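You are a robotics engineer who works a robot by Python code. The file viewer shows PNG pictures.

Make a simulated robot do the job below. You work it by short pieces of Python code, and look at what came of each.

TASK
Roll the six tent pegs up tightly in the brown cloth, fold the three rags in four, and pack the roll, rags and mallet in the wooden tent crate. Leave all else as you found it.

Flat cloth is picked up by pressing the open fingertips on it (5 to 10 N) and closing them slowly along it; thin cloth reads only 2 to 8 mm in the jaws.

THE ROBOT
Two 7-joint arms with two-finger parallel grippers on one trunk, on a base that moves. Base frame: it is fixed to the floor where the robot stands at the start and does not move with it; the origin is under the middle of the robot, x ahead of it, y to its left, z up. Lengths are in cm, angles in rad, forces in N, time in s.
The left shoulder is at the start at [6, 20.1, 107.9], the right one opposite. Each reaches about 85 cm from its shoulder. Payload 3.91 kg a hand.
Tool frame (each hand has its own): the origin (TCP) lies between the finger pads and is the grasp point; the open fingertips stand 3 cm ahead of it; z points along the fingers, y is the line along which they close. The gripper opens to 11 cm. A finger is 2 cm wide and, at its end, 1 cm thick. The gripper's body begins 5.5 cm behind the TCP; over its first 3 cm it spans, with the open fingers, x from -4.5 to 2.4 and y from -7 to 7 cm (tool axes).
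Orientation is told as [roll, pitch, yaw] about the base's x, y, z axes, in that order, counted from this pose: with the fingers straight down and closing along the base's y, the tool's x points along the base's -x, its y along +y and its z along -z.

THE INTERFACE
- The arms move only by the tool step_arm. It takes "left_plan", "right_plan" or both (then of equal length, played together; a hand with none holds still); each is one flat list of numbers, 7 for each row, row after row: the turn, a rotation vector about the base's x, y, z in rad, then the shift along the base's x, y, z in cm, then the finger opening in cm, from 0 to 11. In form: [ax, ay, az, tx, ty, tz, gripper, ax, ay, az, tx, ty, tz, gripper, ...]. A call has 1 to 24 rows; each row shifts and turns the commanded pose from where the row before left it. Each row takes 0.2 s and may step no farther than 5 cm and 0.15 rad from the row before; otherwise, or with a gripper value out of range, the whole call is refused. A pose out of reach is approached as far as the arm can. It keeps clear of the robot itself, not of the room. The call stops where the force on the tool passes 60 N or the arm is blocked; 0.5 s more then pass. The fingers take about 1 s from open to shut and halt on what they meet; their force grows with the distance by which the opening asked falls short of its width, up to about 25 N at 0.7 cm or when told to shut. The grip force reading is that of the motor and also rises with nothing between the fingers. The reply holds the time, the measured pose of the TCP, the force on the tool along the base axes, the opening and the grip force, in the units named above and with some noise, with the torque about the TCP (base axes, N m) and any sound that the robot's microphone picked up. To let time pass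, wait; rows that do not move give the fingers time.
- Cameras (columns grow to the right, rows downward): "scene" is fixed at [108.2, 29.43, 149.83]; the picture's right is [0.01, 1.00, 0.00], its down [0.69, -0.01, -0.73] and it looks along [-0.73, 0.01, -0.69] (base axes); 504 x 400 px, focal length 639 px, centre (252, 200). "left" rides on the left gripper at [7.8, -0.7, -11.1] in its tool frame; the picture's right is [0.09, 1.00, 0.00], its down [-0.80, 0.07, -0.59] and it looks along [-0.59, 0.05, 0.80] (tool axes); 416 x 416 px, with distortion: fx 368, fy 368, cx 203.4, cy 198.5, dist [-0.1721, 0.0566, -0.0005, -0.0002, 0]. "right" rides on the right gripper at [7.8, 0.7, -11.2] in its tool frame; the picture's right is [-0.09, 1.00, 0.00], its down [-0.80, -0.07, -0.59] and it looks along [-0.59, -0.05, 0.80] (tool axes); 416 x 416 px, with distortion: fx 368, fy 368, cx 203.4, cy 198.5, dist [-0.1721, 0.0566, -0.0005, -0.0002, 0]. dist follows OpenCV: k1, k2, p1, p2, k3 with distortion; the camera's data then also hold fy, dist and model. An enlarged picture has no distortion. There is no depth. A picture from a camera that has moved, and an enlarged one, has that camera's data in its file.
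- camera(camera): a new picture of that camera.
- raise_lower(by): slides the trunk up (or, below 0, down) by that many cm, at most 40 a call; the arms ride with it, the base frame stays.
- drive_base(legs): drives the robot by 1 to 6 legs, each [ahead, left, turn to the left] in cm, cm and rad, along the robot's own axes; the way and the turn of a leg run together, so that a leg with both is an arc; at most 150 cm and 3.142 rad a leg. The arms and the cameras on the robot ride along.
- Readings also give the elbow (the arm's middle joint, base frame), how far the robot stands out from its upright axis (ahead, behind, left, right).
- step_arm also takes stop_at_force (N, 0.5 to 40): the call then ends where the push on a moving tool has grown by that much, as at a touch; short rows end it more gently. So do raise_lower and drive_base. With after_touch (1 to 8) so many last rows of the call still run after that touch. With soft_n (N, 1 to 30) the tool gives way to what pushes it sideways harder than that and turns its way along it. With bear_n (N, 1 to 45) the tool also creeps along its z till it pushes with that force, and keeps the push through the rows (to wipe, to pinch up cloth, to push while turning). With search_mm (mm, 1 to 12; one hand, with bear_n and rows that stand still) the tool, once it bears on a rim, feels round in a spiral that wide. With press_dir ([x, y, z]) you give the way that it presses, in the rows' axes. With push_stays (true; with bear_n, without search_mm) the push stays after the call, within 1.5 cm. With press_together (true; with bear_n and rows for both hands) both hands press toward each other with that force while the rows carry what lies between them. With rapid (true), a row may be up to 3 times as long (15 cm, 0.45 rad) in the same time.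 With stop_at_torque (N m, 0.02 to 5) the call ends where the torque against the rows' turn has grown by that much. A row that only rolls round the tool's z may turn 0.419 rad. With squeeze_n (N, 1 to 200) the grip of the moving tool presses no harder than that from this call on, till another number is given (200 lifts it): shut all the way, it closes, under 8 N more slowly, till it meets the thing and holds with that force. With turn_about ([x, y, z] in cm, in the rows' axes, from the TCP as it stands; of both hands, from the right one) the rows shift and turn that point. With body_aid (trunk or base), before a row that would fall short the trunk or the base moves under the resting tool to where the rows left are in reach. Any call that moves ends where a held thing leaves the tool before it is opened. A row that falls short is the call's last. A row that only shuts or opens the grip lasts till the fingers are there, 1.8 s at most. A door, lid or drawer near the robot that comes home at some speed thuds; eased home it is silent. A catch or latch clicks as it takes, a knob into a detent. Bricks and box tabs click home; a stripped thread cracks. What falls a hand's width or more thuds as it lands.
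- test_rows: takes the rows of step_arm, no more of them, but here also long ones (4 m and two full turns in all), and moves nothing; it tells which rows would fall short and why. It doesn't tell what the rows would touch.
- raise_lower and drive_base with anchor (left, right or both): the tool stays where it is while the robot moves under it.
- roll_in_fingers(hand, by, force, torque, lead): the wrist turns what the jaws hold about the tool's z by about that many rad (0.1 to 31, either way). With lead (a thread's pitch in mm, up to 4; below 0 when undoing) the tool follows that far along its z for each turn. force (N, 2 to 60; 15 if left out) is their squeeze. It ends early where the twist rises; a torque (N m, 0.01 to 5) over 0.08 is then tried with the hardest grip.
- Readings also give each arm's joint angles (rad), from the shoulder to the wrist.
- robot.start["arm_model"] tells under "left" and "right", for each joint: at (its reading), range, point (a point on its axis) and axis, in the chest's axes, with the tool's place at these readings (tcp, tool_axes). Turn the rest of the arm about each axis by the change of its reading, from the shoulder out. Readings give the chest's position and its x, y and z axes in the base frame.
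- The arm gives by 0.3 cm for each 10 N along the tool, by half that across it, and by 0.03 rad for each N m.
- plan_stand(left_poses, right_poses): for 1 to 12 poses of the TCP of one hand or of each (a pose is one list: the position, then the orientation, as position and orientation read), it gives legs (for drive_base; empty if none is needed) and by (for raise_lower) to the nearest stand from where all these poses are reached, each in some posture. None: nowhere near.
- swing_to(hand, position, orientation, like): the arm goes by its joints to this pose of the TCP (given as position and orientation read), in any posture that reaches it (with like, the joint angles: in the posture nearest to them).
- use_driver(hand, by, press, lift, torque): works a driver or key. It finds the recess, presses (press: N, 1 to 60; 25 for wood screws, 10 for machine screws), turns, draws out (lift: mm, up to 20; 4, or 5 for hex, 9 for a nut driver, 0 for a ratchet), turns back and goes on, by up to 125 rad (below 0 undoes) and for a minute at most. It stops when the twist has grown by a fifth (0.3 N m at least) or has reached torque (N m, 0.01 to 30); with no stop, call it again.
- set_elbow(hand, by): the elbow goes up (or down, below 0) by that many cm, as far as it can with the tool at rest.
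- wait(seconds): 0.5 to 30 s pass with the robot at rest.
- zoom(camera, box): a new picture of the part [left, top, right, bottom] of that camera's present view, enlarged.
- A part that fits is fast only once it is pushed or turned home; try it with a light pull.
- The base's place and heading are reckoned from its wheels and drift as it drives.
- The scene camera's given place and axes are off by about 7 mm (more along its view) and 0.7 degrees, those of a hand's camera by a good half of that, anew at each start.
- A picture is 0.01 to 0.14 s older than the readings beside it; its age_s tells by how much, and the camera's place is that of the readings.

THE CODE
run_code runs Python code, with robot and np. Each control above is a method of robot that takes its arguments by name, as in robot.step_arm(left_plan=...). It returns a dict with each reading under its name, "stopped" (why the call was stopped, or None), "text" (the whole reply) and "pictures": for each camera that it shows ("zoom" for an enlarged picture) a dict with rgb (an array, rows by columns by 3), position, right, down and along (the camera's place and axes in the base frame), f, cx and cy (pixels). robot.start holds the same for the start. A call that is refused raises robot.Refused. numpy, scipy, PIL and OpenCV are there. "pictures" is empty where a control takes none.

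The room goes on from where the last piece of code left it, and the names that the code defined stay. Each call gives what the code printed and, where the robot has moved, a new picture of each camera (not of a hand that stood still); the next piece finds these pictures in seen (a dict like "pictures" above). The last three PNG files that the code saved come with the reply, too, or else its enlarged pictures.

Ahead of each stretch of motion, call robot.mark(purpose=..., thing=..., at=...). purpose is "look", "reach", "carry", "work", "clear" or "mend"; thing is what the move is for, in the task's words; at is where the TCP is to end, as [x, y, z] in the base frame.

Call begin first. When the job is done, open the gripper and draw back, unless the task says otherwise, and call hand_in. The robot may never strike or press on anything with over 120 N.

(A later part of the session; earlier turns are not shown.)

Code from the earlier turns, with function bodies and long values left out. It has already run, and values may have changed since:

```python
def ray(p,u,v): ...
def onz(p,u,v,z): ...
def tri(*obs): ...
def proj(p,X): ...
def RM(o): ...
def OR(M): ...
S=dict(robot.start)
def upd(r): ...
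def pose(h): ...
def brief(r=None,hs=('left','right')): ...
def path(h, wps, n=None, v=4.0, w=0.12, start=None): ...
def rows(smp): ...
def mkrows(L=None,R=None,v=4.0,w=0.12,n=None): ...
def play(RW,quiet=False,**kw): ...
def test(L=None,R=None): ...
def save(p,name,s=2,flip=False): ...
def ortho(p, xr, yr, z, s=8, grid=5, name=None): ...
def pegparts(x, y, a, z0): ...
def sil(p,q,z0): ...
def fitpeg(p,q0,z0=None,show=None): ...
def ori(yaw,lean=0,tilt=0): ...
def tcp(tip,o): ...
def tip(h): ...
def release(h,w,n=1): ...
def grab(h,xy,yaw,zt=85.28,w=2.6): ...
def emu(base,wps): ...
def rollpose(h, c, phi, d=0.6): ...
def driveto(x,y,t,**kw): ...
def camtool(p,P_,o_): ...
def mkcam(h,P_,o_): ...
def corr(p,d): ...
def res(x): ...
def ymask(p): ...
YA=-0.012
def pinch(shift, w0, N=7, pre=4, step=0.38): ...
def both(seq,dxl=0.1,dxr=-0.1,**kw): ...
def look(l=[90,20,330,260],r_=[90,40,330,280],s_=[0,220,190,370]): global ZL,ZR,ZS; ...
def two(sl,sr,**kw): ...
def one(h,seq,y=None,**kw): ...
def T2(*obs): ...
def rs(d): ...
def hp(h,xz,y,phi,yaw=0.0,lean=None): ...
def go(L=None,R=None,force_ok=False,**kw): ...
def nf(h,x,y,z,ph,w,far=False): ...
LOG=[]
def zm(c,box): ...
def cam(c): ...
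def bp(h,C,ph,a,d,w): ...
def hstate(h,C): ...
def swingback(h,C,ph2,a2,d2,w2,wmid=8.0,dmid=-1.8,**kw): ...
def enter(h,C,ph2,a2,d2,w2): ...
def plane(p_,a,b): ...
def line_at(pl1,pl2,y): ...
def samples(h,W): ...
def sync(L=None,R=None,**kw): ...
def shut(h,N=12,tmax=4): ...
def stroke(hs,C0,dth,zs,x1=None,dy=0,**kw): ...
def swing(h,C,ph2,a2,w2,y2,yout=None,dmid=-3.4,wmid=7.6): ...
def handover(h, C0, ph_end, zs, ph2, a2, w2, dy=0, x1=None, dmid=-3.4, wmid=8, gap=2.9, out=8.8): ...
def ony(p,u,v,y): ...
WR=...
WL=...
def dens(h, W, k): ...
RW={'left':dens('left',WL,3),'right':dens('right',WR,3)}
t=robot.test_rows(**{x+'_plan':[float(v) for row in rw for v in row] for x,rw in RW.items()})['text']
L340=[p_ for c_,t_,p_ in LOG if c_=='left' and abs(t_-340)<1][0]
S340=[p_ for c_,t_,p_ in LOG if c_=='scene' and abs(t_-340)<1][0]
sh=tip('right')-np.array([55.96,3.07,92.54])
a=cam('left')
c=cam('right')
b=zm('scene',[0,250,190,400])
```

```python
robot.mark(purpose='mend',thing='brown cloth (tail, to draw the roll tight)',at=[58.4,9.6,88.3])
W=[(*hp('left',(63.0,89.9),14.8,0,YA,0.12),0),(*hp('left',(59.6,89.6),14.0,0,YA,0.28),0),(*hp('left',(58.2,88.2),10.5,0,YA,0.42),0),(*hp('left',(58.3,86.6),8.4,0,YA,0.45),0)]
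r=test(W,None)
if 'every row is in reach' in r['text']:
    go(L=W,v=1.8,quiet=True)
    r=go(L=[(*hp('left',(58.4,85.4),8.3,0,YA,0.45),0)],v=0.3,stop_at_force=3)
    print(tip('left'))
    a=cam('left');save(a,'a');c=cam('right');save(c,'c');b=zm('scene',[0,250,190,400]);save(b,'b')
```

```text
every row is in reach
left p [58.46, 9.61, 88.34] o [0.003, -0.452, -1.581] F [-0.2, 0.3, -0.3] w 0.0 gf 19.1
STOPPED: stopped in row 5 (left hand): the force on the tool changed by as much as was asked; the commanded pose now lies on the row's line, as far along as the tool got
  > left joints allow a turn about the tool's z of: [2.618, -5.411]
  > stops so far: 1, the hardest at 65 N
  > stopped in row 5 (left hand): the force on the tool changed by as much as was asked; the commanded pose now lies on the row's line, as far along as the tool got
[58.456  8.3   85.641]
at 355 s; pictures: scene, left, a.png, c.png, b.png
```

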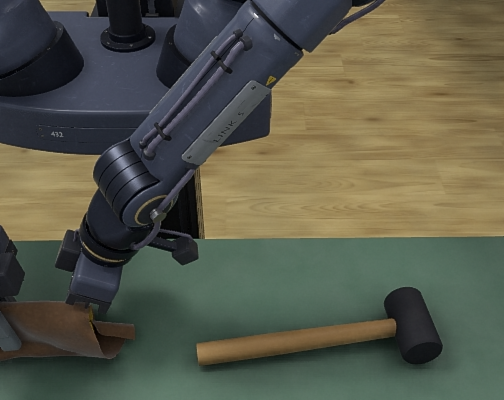

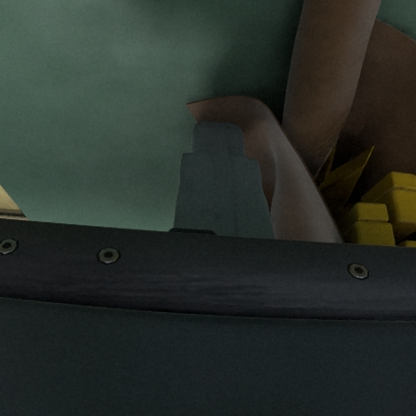

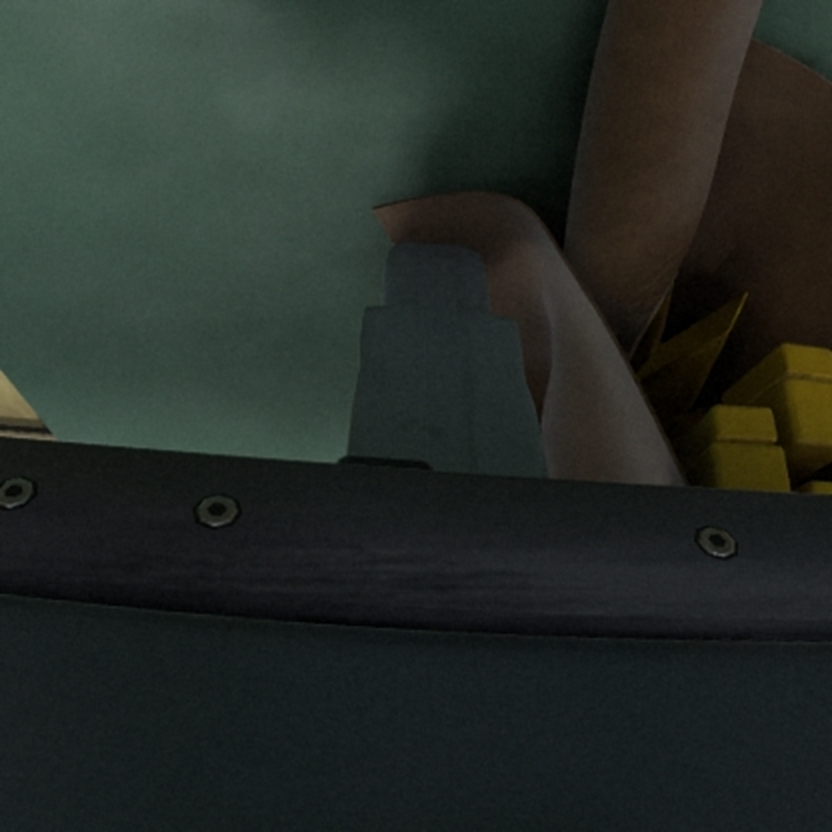

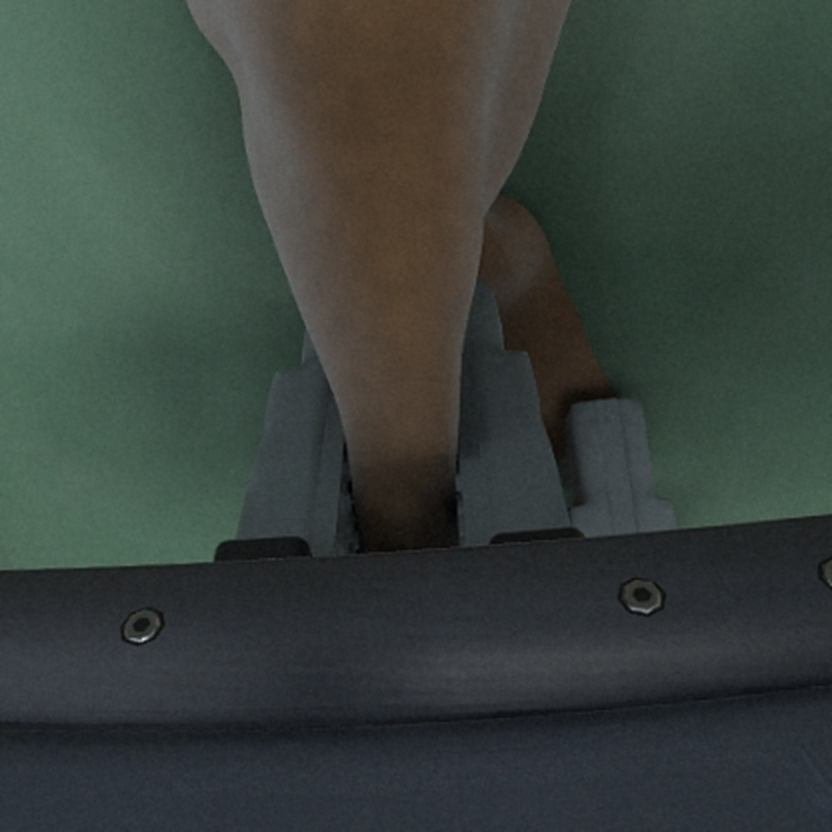

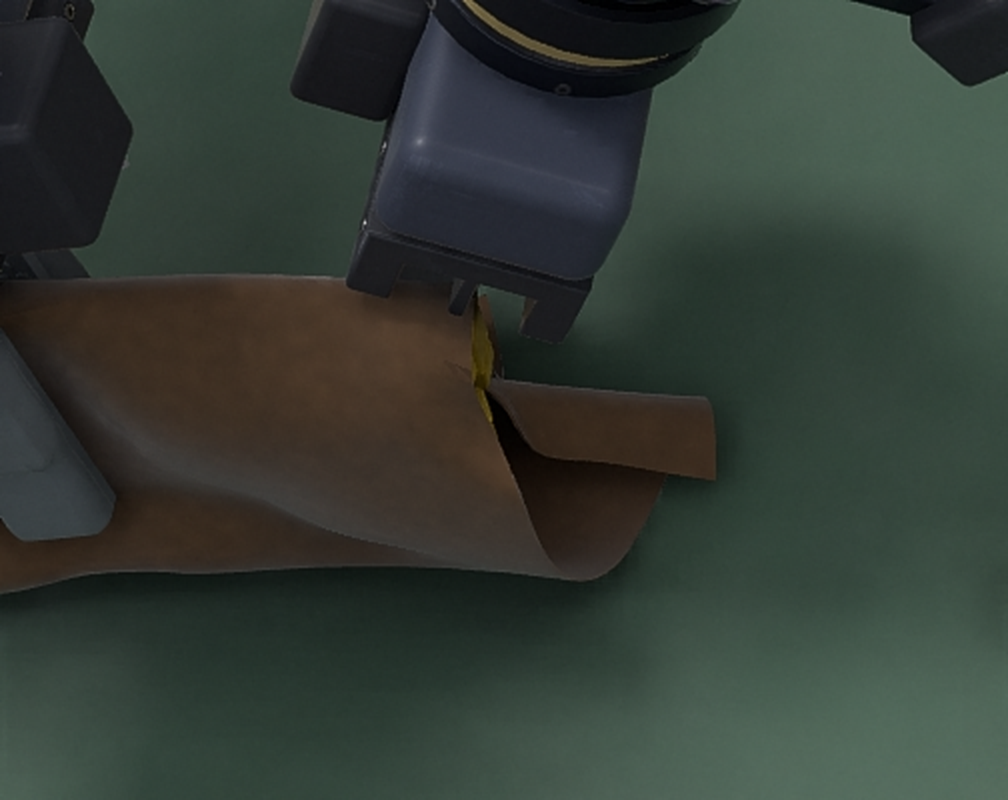

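```python
play({'left':[[0,0,0,0,0,0,0]]*2},bear_n=4,push_stays=True,press_dir=[0,0,-1],quiet=True)
play({'right':[[0,0,0,0,0,0,w] for w in (2.0,2.4,2.8,3.3,3.8,4.4)]},squeeze_n=200)
b0=zm('scene',[0,250,190,400]);save(b0,'a')
robot.mark(purpose='mend',thing='brown cloth (tail, to draw the roll tight)',at=[53.5,10.4,88.3])
play({'left':[[0,0,0,-0.6,0.1,0,0]]*8},bear_n=4,push_stays=True,press_dir=[0,0,-1])
c=cam('right');save(c,'c');b=zm('scene',[0,250,190,400]);save(b,'b');a=cam('left')
```

```text
right p [63.61, 2.47, 90.61] o [0.002, -0.15, 1.557] F [-0.2, 0.0, 0.3] w 4.41 gf 0.1
  > right joints allow a turn about the tool's z of: [5.236, -2.443]
  > stops so far: 1, the hardest at 65 N
left p [53.74, 10.29, 88.28] o [0.009, -0.456, -1.583] F [1.1, -0.3, 6.5] w 0.0 gf 18.9
  > left joints allow a turn about the tool's z of: [2.793, -5.585]
  > stops so far: 1, the hardest at 65 N
at 360 s; pictures: scene, right, left, a.png, c.png, b.png
```

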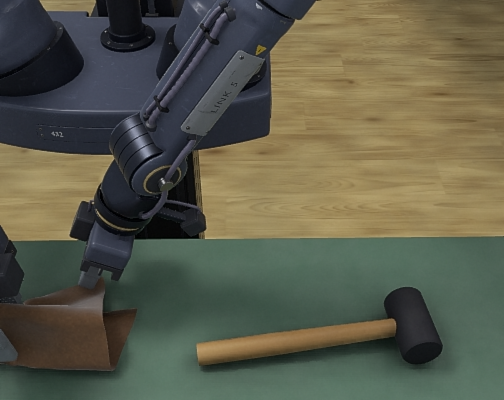

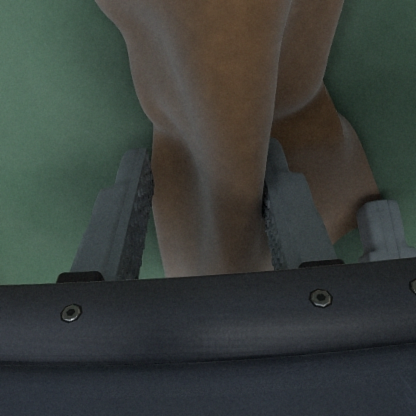

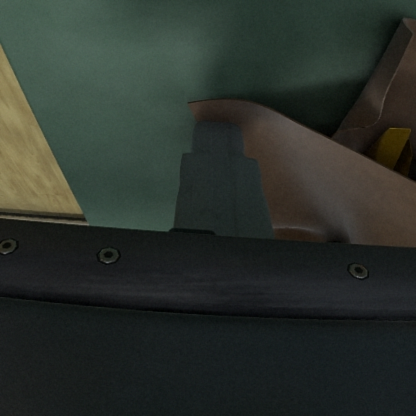

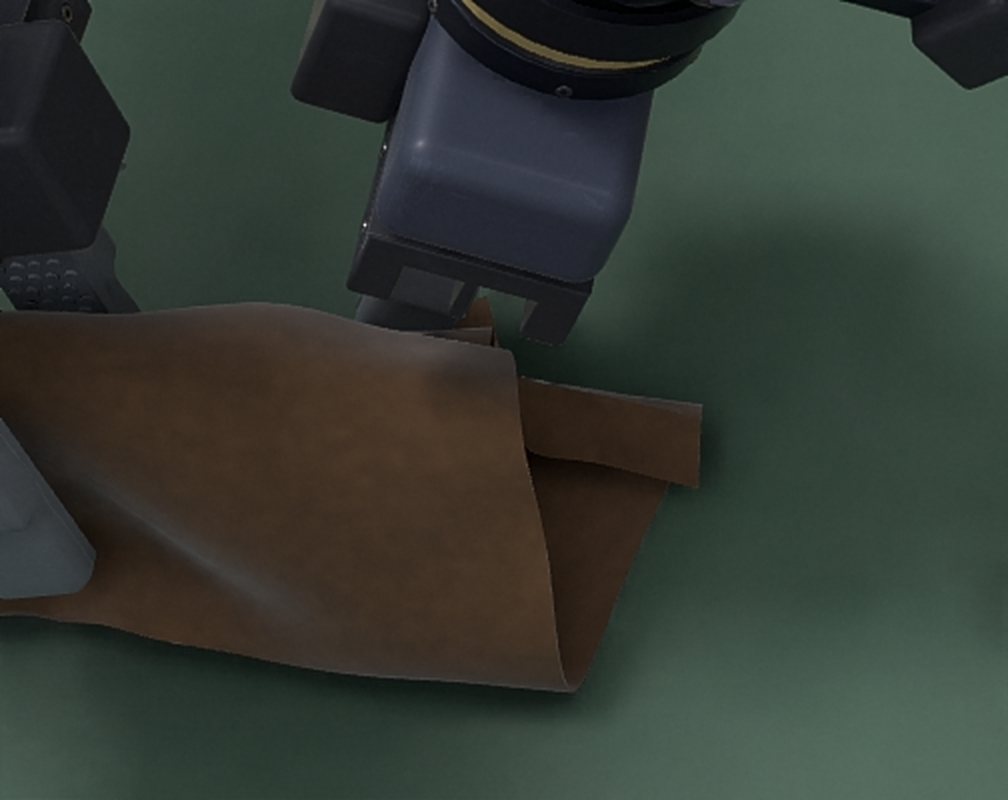

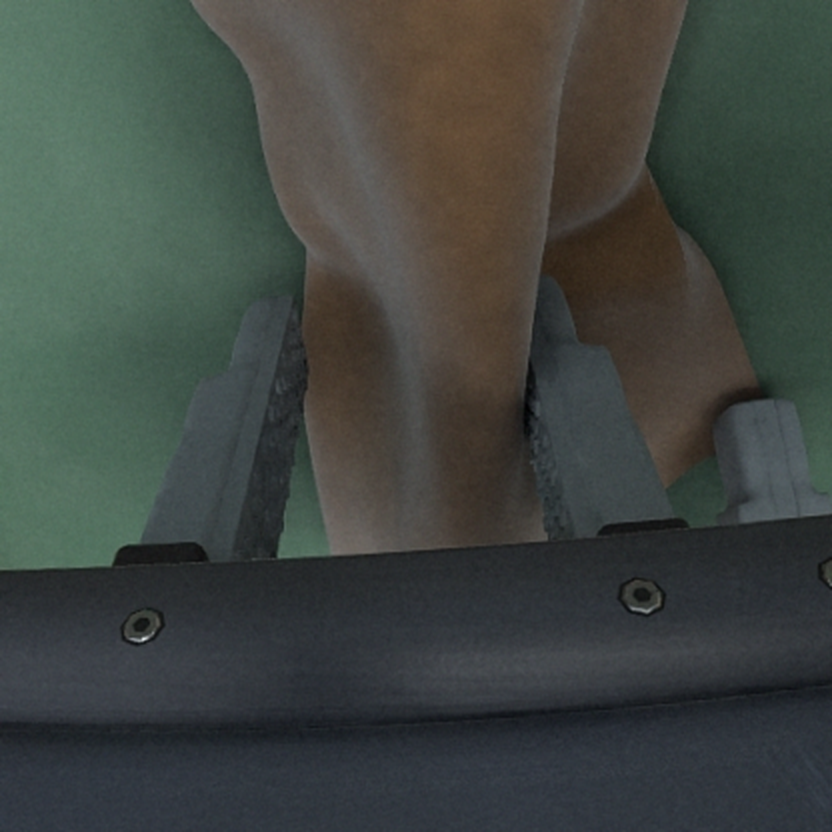

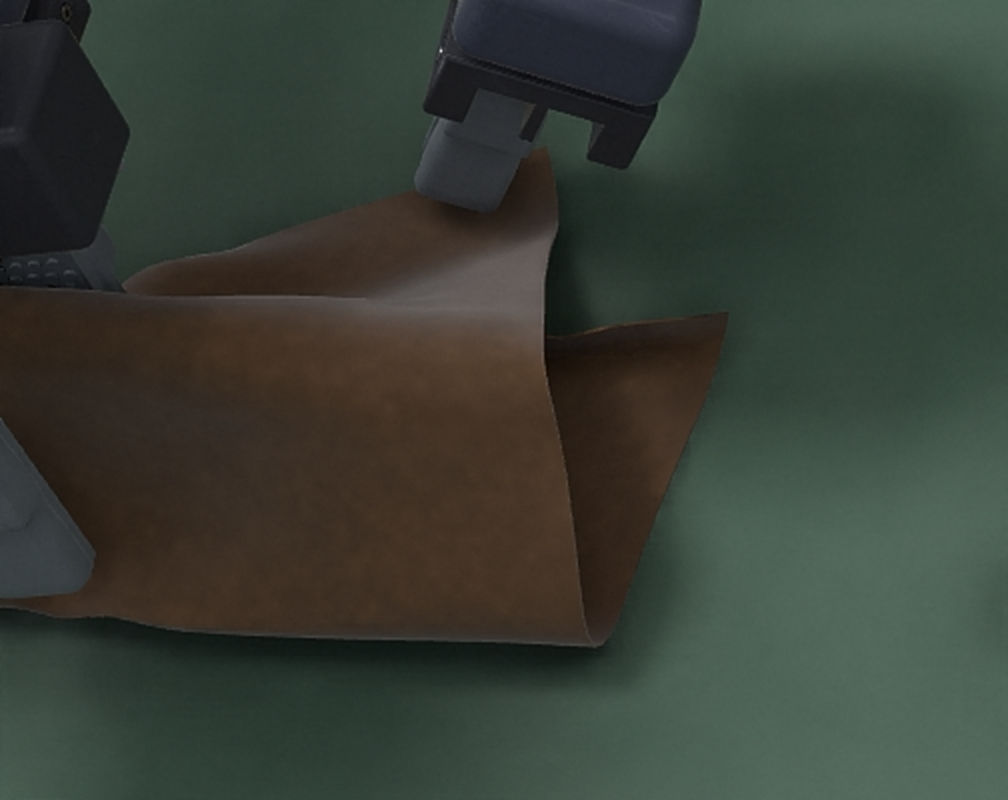

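```python
robot.mark(purpose='mend',thing='brown cloth (tail, to draw the roll tight)',at=[60,-4,100])
W=[(*hp('right',(63.3,89.0),3.0,0,YA),7.2),(*hp('right',(63.0,93.0),2.6,0,YA),8.0),(*hp('right',(61.5,97.0),-1.0,0,YA),8.0),(*hp('right',(60,97.5),-4.0,0,YA),8.0)]
go(R=W,v=1.6)
c=cam('right');save(c,'c');b=zm('scene',[0,250,190,400]);save(b,'b');a=cam('left');ortho(c,(45,75),(-22,20),86.5,20,name='a')
```

```text
right p [59.96, -4.51, 100.5] o [-0.003, -0.154, 1.559] F [-0.6, 0.3, 0.5] w 7.89 gf 0.1
  > right joints allow a turn about the tool's z of: [5.411, -2.269]
  > stops so far: 1, the hardest at 65 N
at 363 s; pictures: scene, right, c.png, b.png, a.png
```

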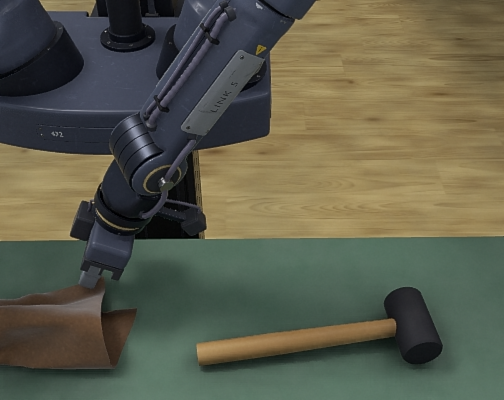

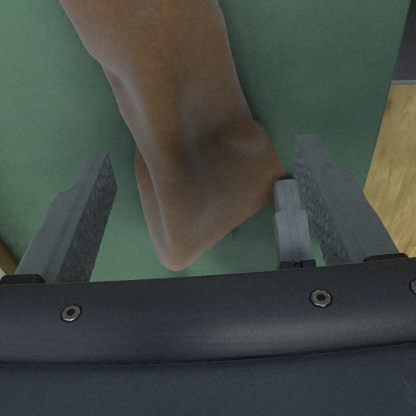

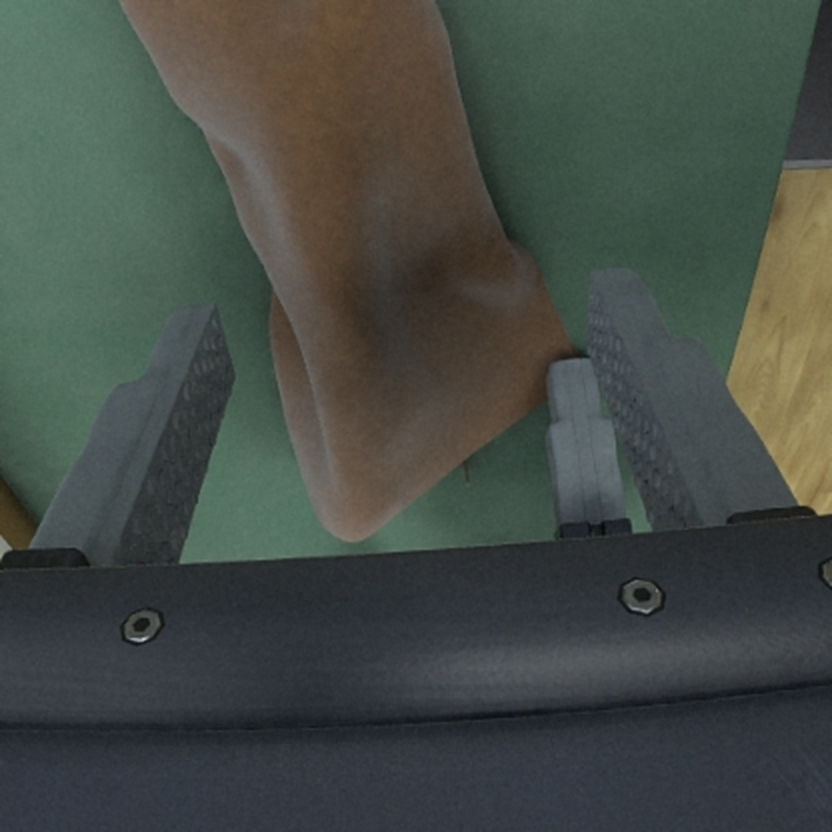

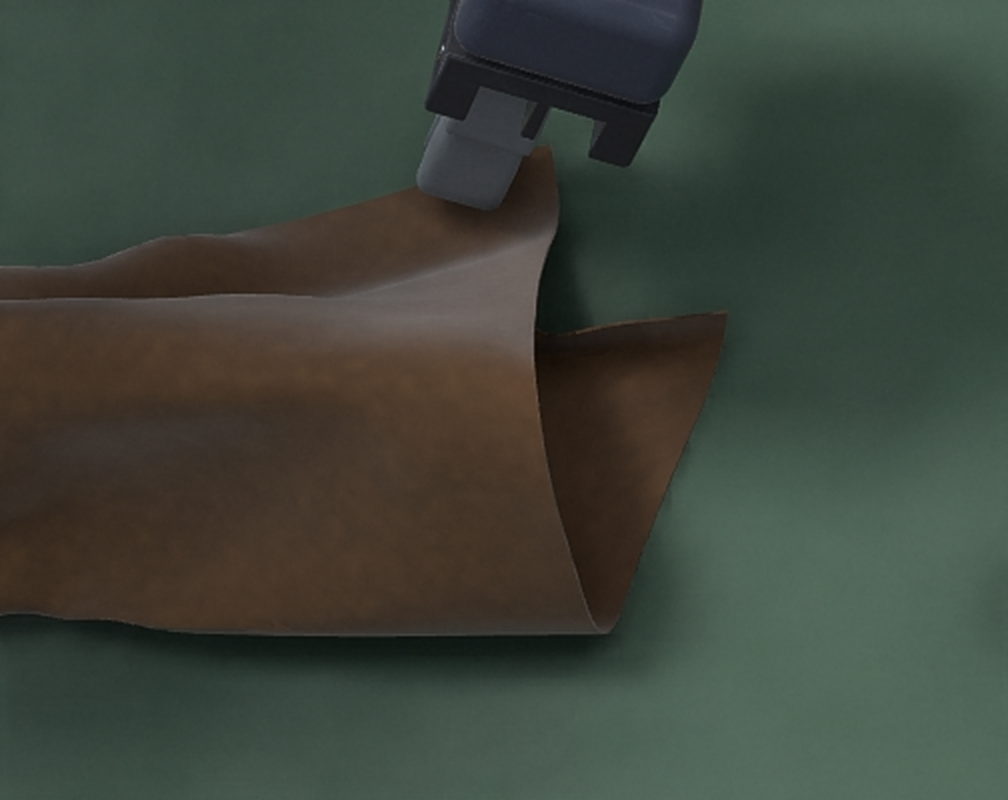

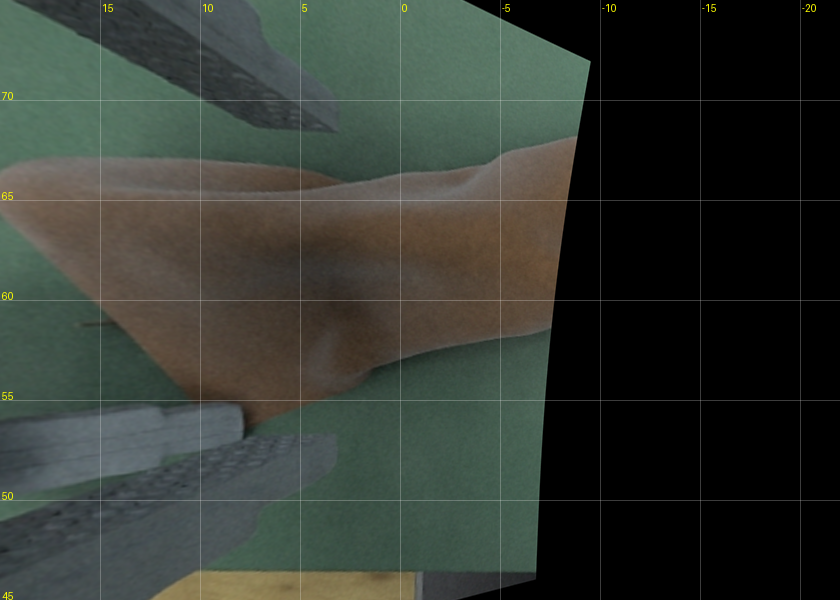

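```python
play({'left':[[0,0,0,-0.5,0.08,0,0]]*7},bear_n=4,push_stays=True,press_dir=[0,0,-1])
c=cam('right');save(c,'c');b=zm('scene',[0,250,190,400]);save(b,'b');a=cam('left');ortho(c,(45,75),(-22,20),86.5,20,name='a')
```

```text
left p [50.18, 10.88, 88.28] o [0.005, -0.455, -1.583] F [0.6, -0.1, 2.6] w 0.0 gf 18.7
  > left joints allow a turn about the tool's z of: [2.967, -5.76]
  > stops so far: 1, the hardest at 65 N
at 365 s; pictures: scene, left, c.png, b.png, a.png
```

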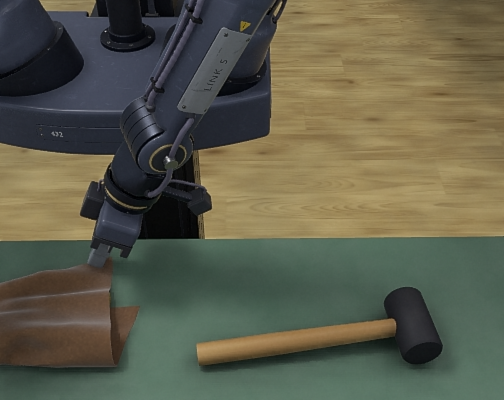

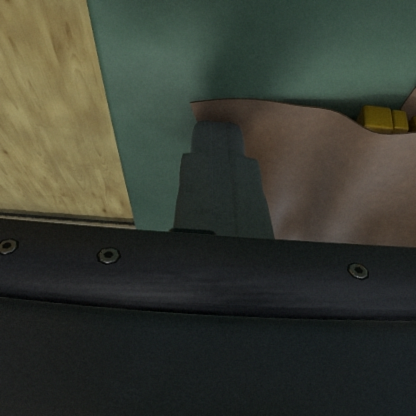

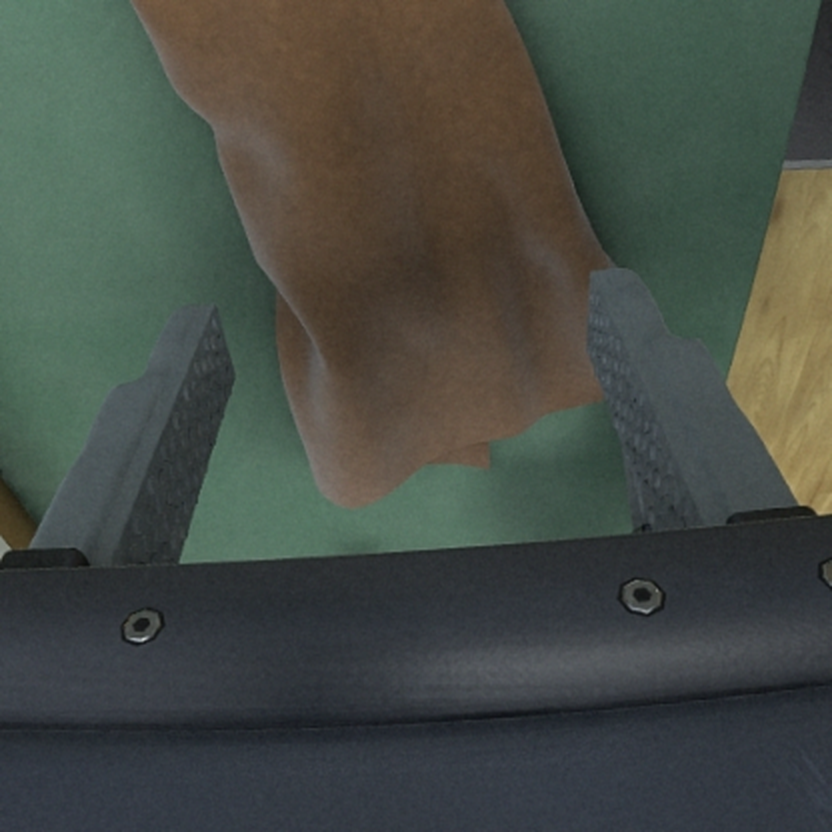

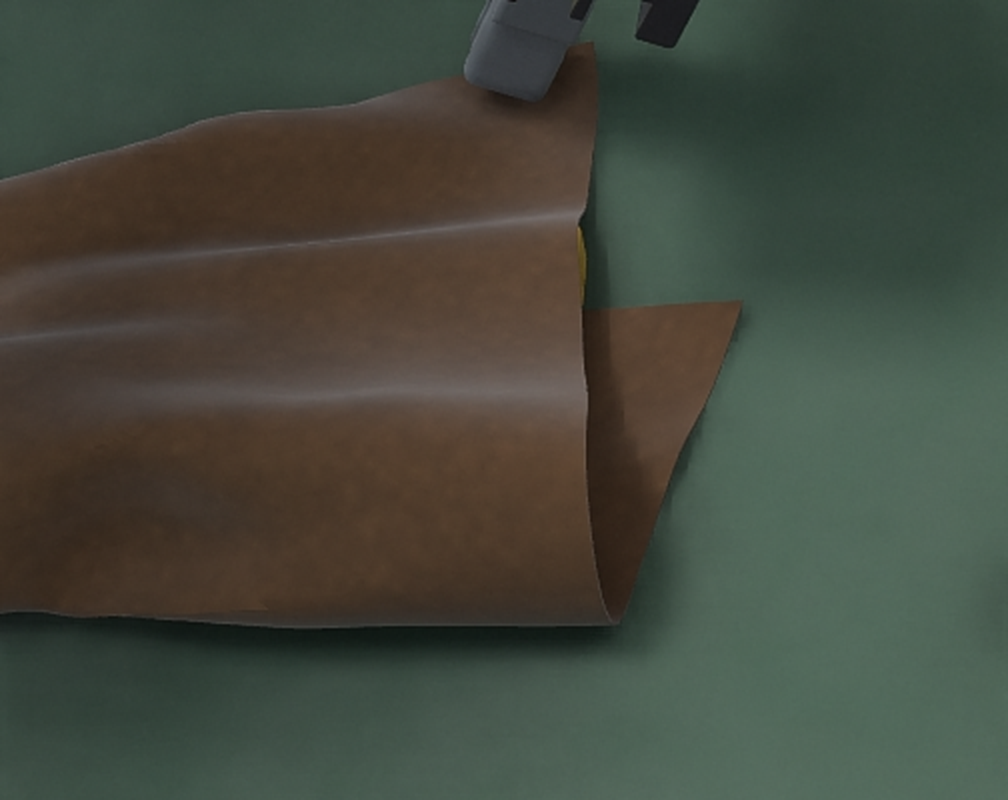

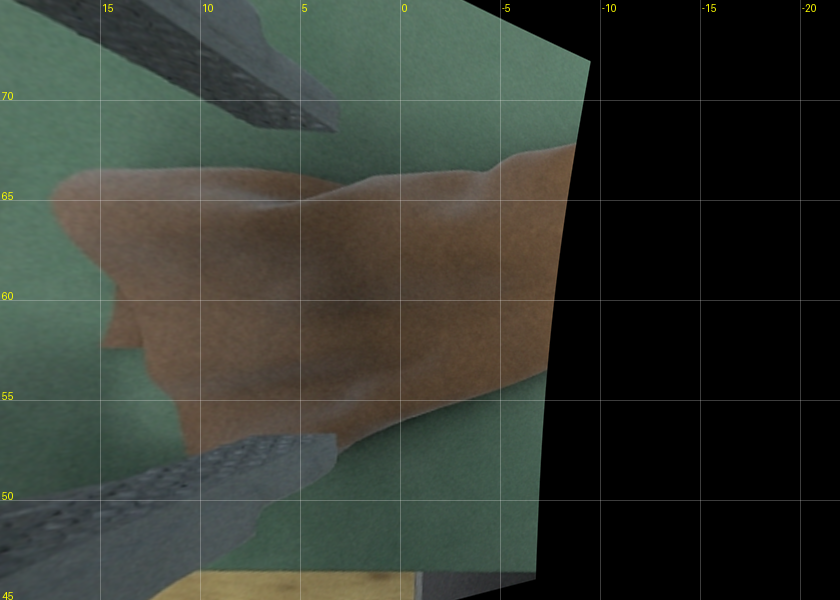

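```python
robot.mark(purpose='mend',thing='brown cloth (open it to roll it afresh)',at=[51.5,8.3,91])
t=tip('left')
W=[(*hp('left',(t[0],t[2]+1.5),t[1],0,YA,0.42),0),([51,9.3,91.5],ori(-0.9,0,-0.2),2.5),([51.5,8.3,92],[0,0,0.42],4.2)]
WR=[([60,-7,102],[0,-0.15,1.5],7),([59,-13,105],[0,-0.1,1.4],6),([58,-15,107],[0,-0.1,1.3],4.2)]
r=test(W,WR)
if 'every row is in reach' in r['text']:
    go(L=W,R=WR,v=2,w=0.145)
    c=cam('right');b=zm('scene',[0,230,190,380]);save(b,'b');a=cam('left');ortho(c,(42,78),(-24,22),85.3,20,name='c');ortho(a,(42,66),(-6,22),85.3,30,name='a')
```

```text
every row is in reach
left p [51.44, 8.38, 91.75] o [-0.007, 0.0, 0.424] F [0.0, 0.2, 0.3] w 4.29 gf 0.0
right p [57.95, -15.03, 106.91] o [0.002, -0.103, 1.306] F [0.0, 0.2, 0.4] w 4.18 gf 0.1
  > left joints allow a turn about the tool's z of: [5.061, -2.793]
  > right joints allow a turn about the tool's z of: [5.061, -2.443]
  > stops so far: 1, the hardest at 65 N
at 369 s; pictures: scene, right, left, b.png, c.png, a.png
```

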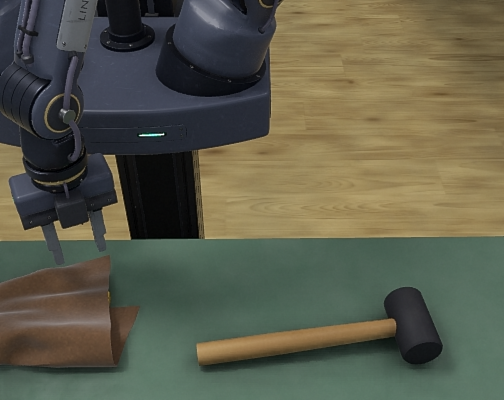

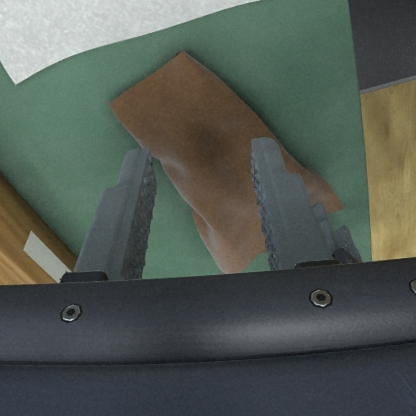

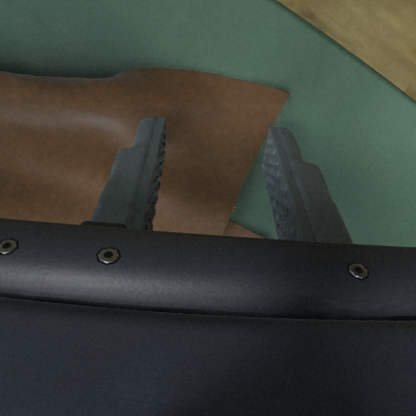

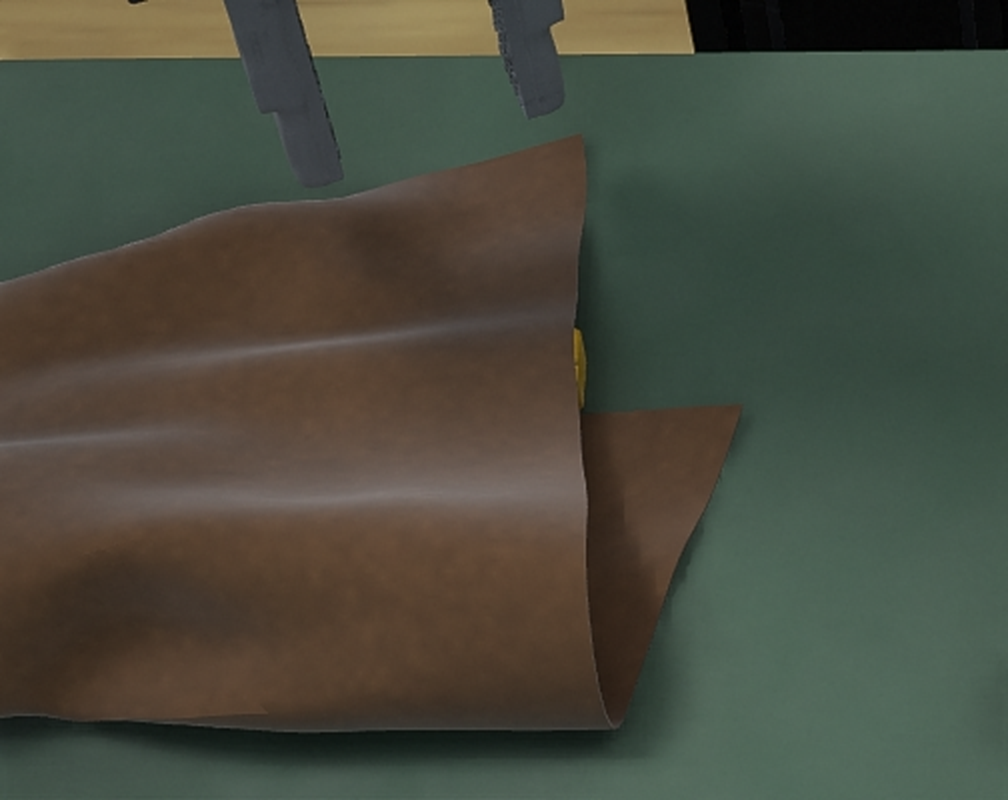

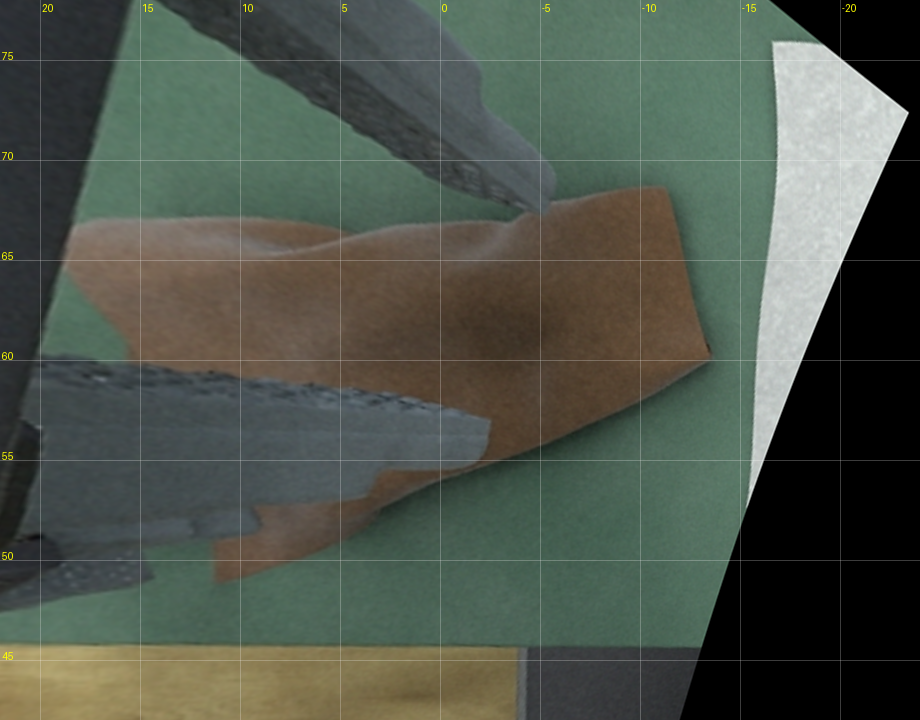

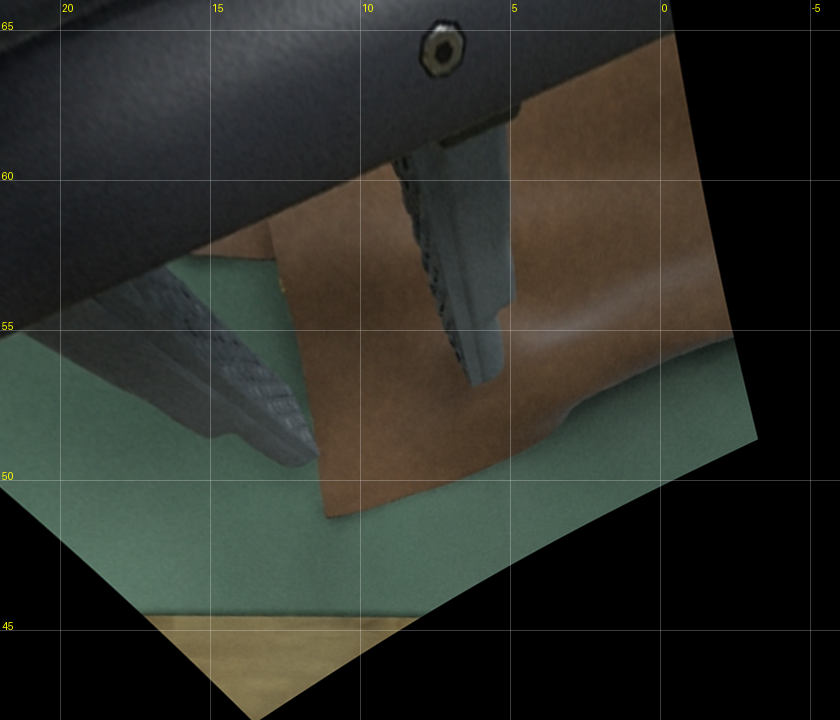

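```python
go(L=[([51.0,7.8,88.6],[0,0,0.35],4.2)],v=1.5,quiet=True)
r=go(L=[([51.0,7.8,88.2],[0,0,0.35],4.2)],v=0.3,stop_at_force=3,quiet=True)
pinch({'left':(0.3,-0.9)},4.2,N=6,pre=2)
if 0.12<S['left_gripper_width']<0.6:
    W=[([52.5,7,92],ori(0.3),0),([57,7,98],ori(0.2),0),([64,7,102],ori(0.05),0),([71,7.5,101.5],[0,-0.1,-0.1],0)]
    go(L=W,v=1.8)
c=cam('right');b=zm('scene',[0,200,250,400]);save(b,'b');a=cam('left');save(a,'a');save(c,'c')
```

```text
left p [51.41, 6.95, 88.13] o [0.004, 0.004, 0.346] F [-0.2, 0.4, 6.3] w 0.23 gf 3.3
  > left joints allow a turn about the tool's z of: [4.887, -2.967]
  > stops so far: 1, the hardest at 65 N
left p [70.96, 7.5, 101.24] o [-0.005, -0.103, -0.096] F [-0.1, 0.0, -0.1] w 0.23 gf 3.1
  > left joints allow a turn about the tool's z of: [3.84, -3.142]
  > stops so far: 1, the hardest at 65 N
at 380 s; pictures: scene, left, b.png, a.png, c.png
```

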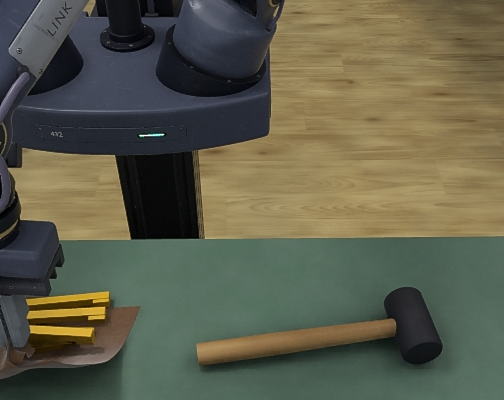

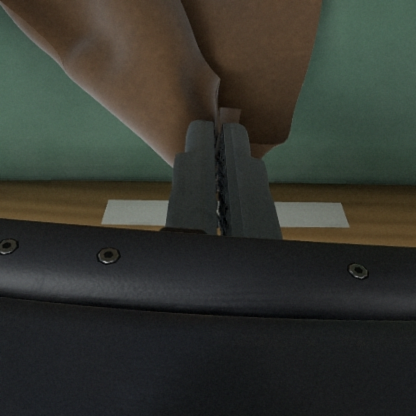

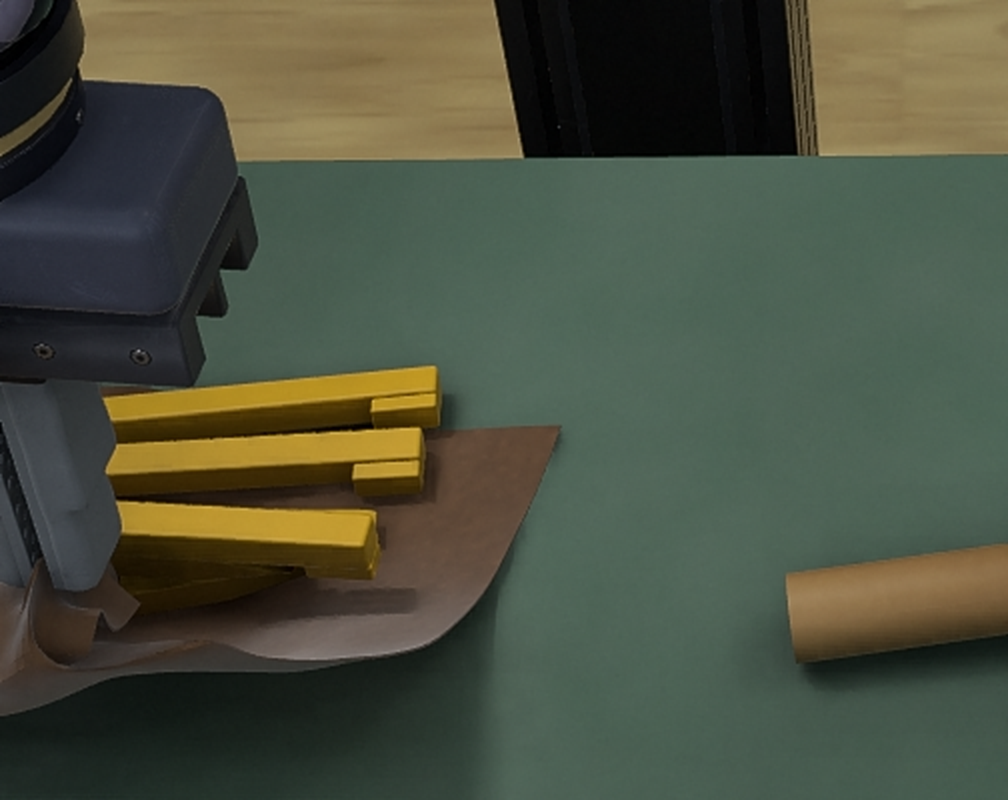

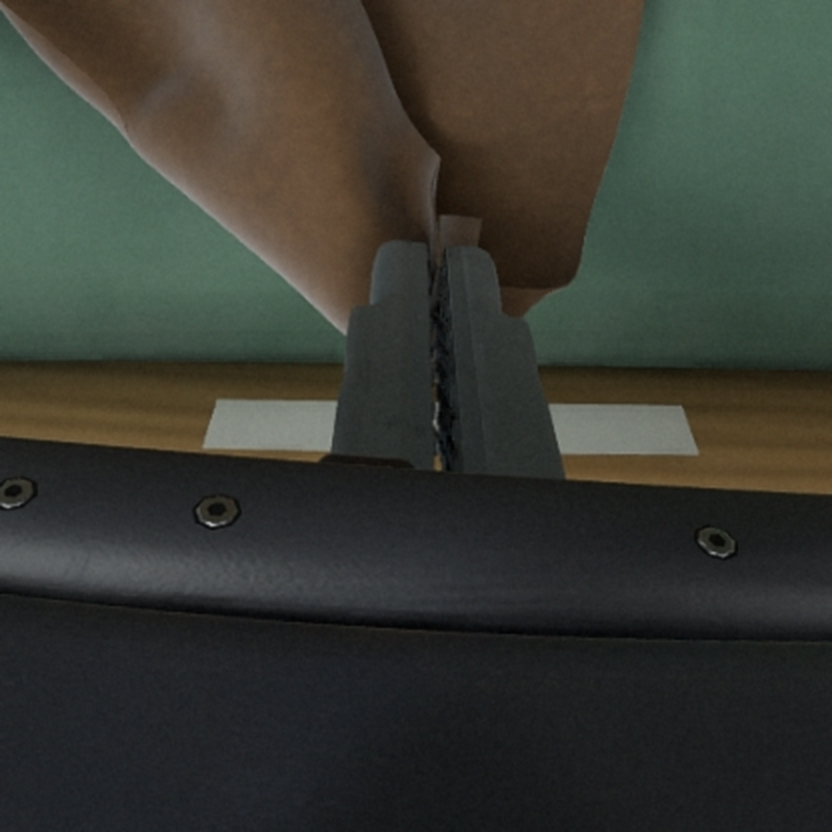

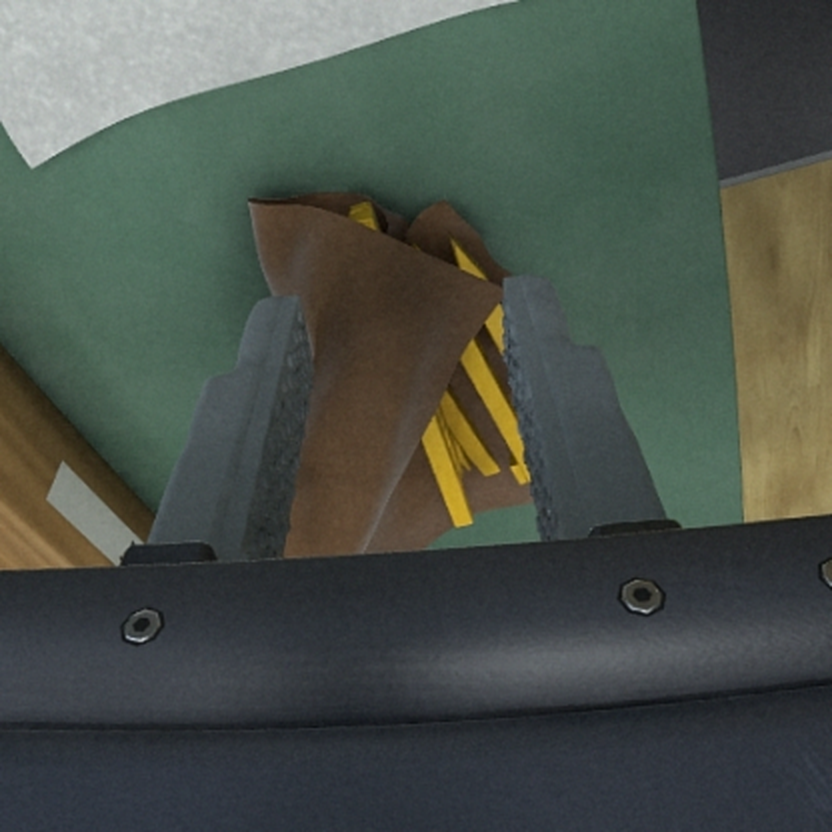

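```python
W=[([76,6,100],[0,-0.2,-0.2],0),([79.5,5,97],[0,-0.25,-0.25],0)]
r=test(W,None)
if 'every row is in reach' in r['text']: go(L=W,v=1.5)
c=cam('right');b=zm('scene',[0,200,250,400]);save(b,'b');a=cam('left');save(a,'a');save(zm('right',[90,60,300,270]),'c')
```

```text
every row is in reach
left p [79.51, 4.96, 97.01] o [-0.005, -0.251, -0.248] F [0.6, 0.0, -0.4] w 0.23 gf 2.9
  > left joints allow a turn about the tool's z of: [3.665, -3.142]
  > stops so far: 1, the hardest at 65 N
at 382 s; pictures: scene, left, b.png, a.png, c.png
```

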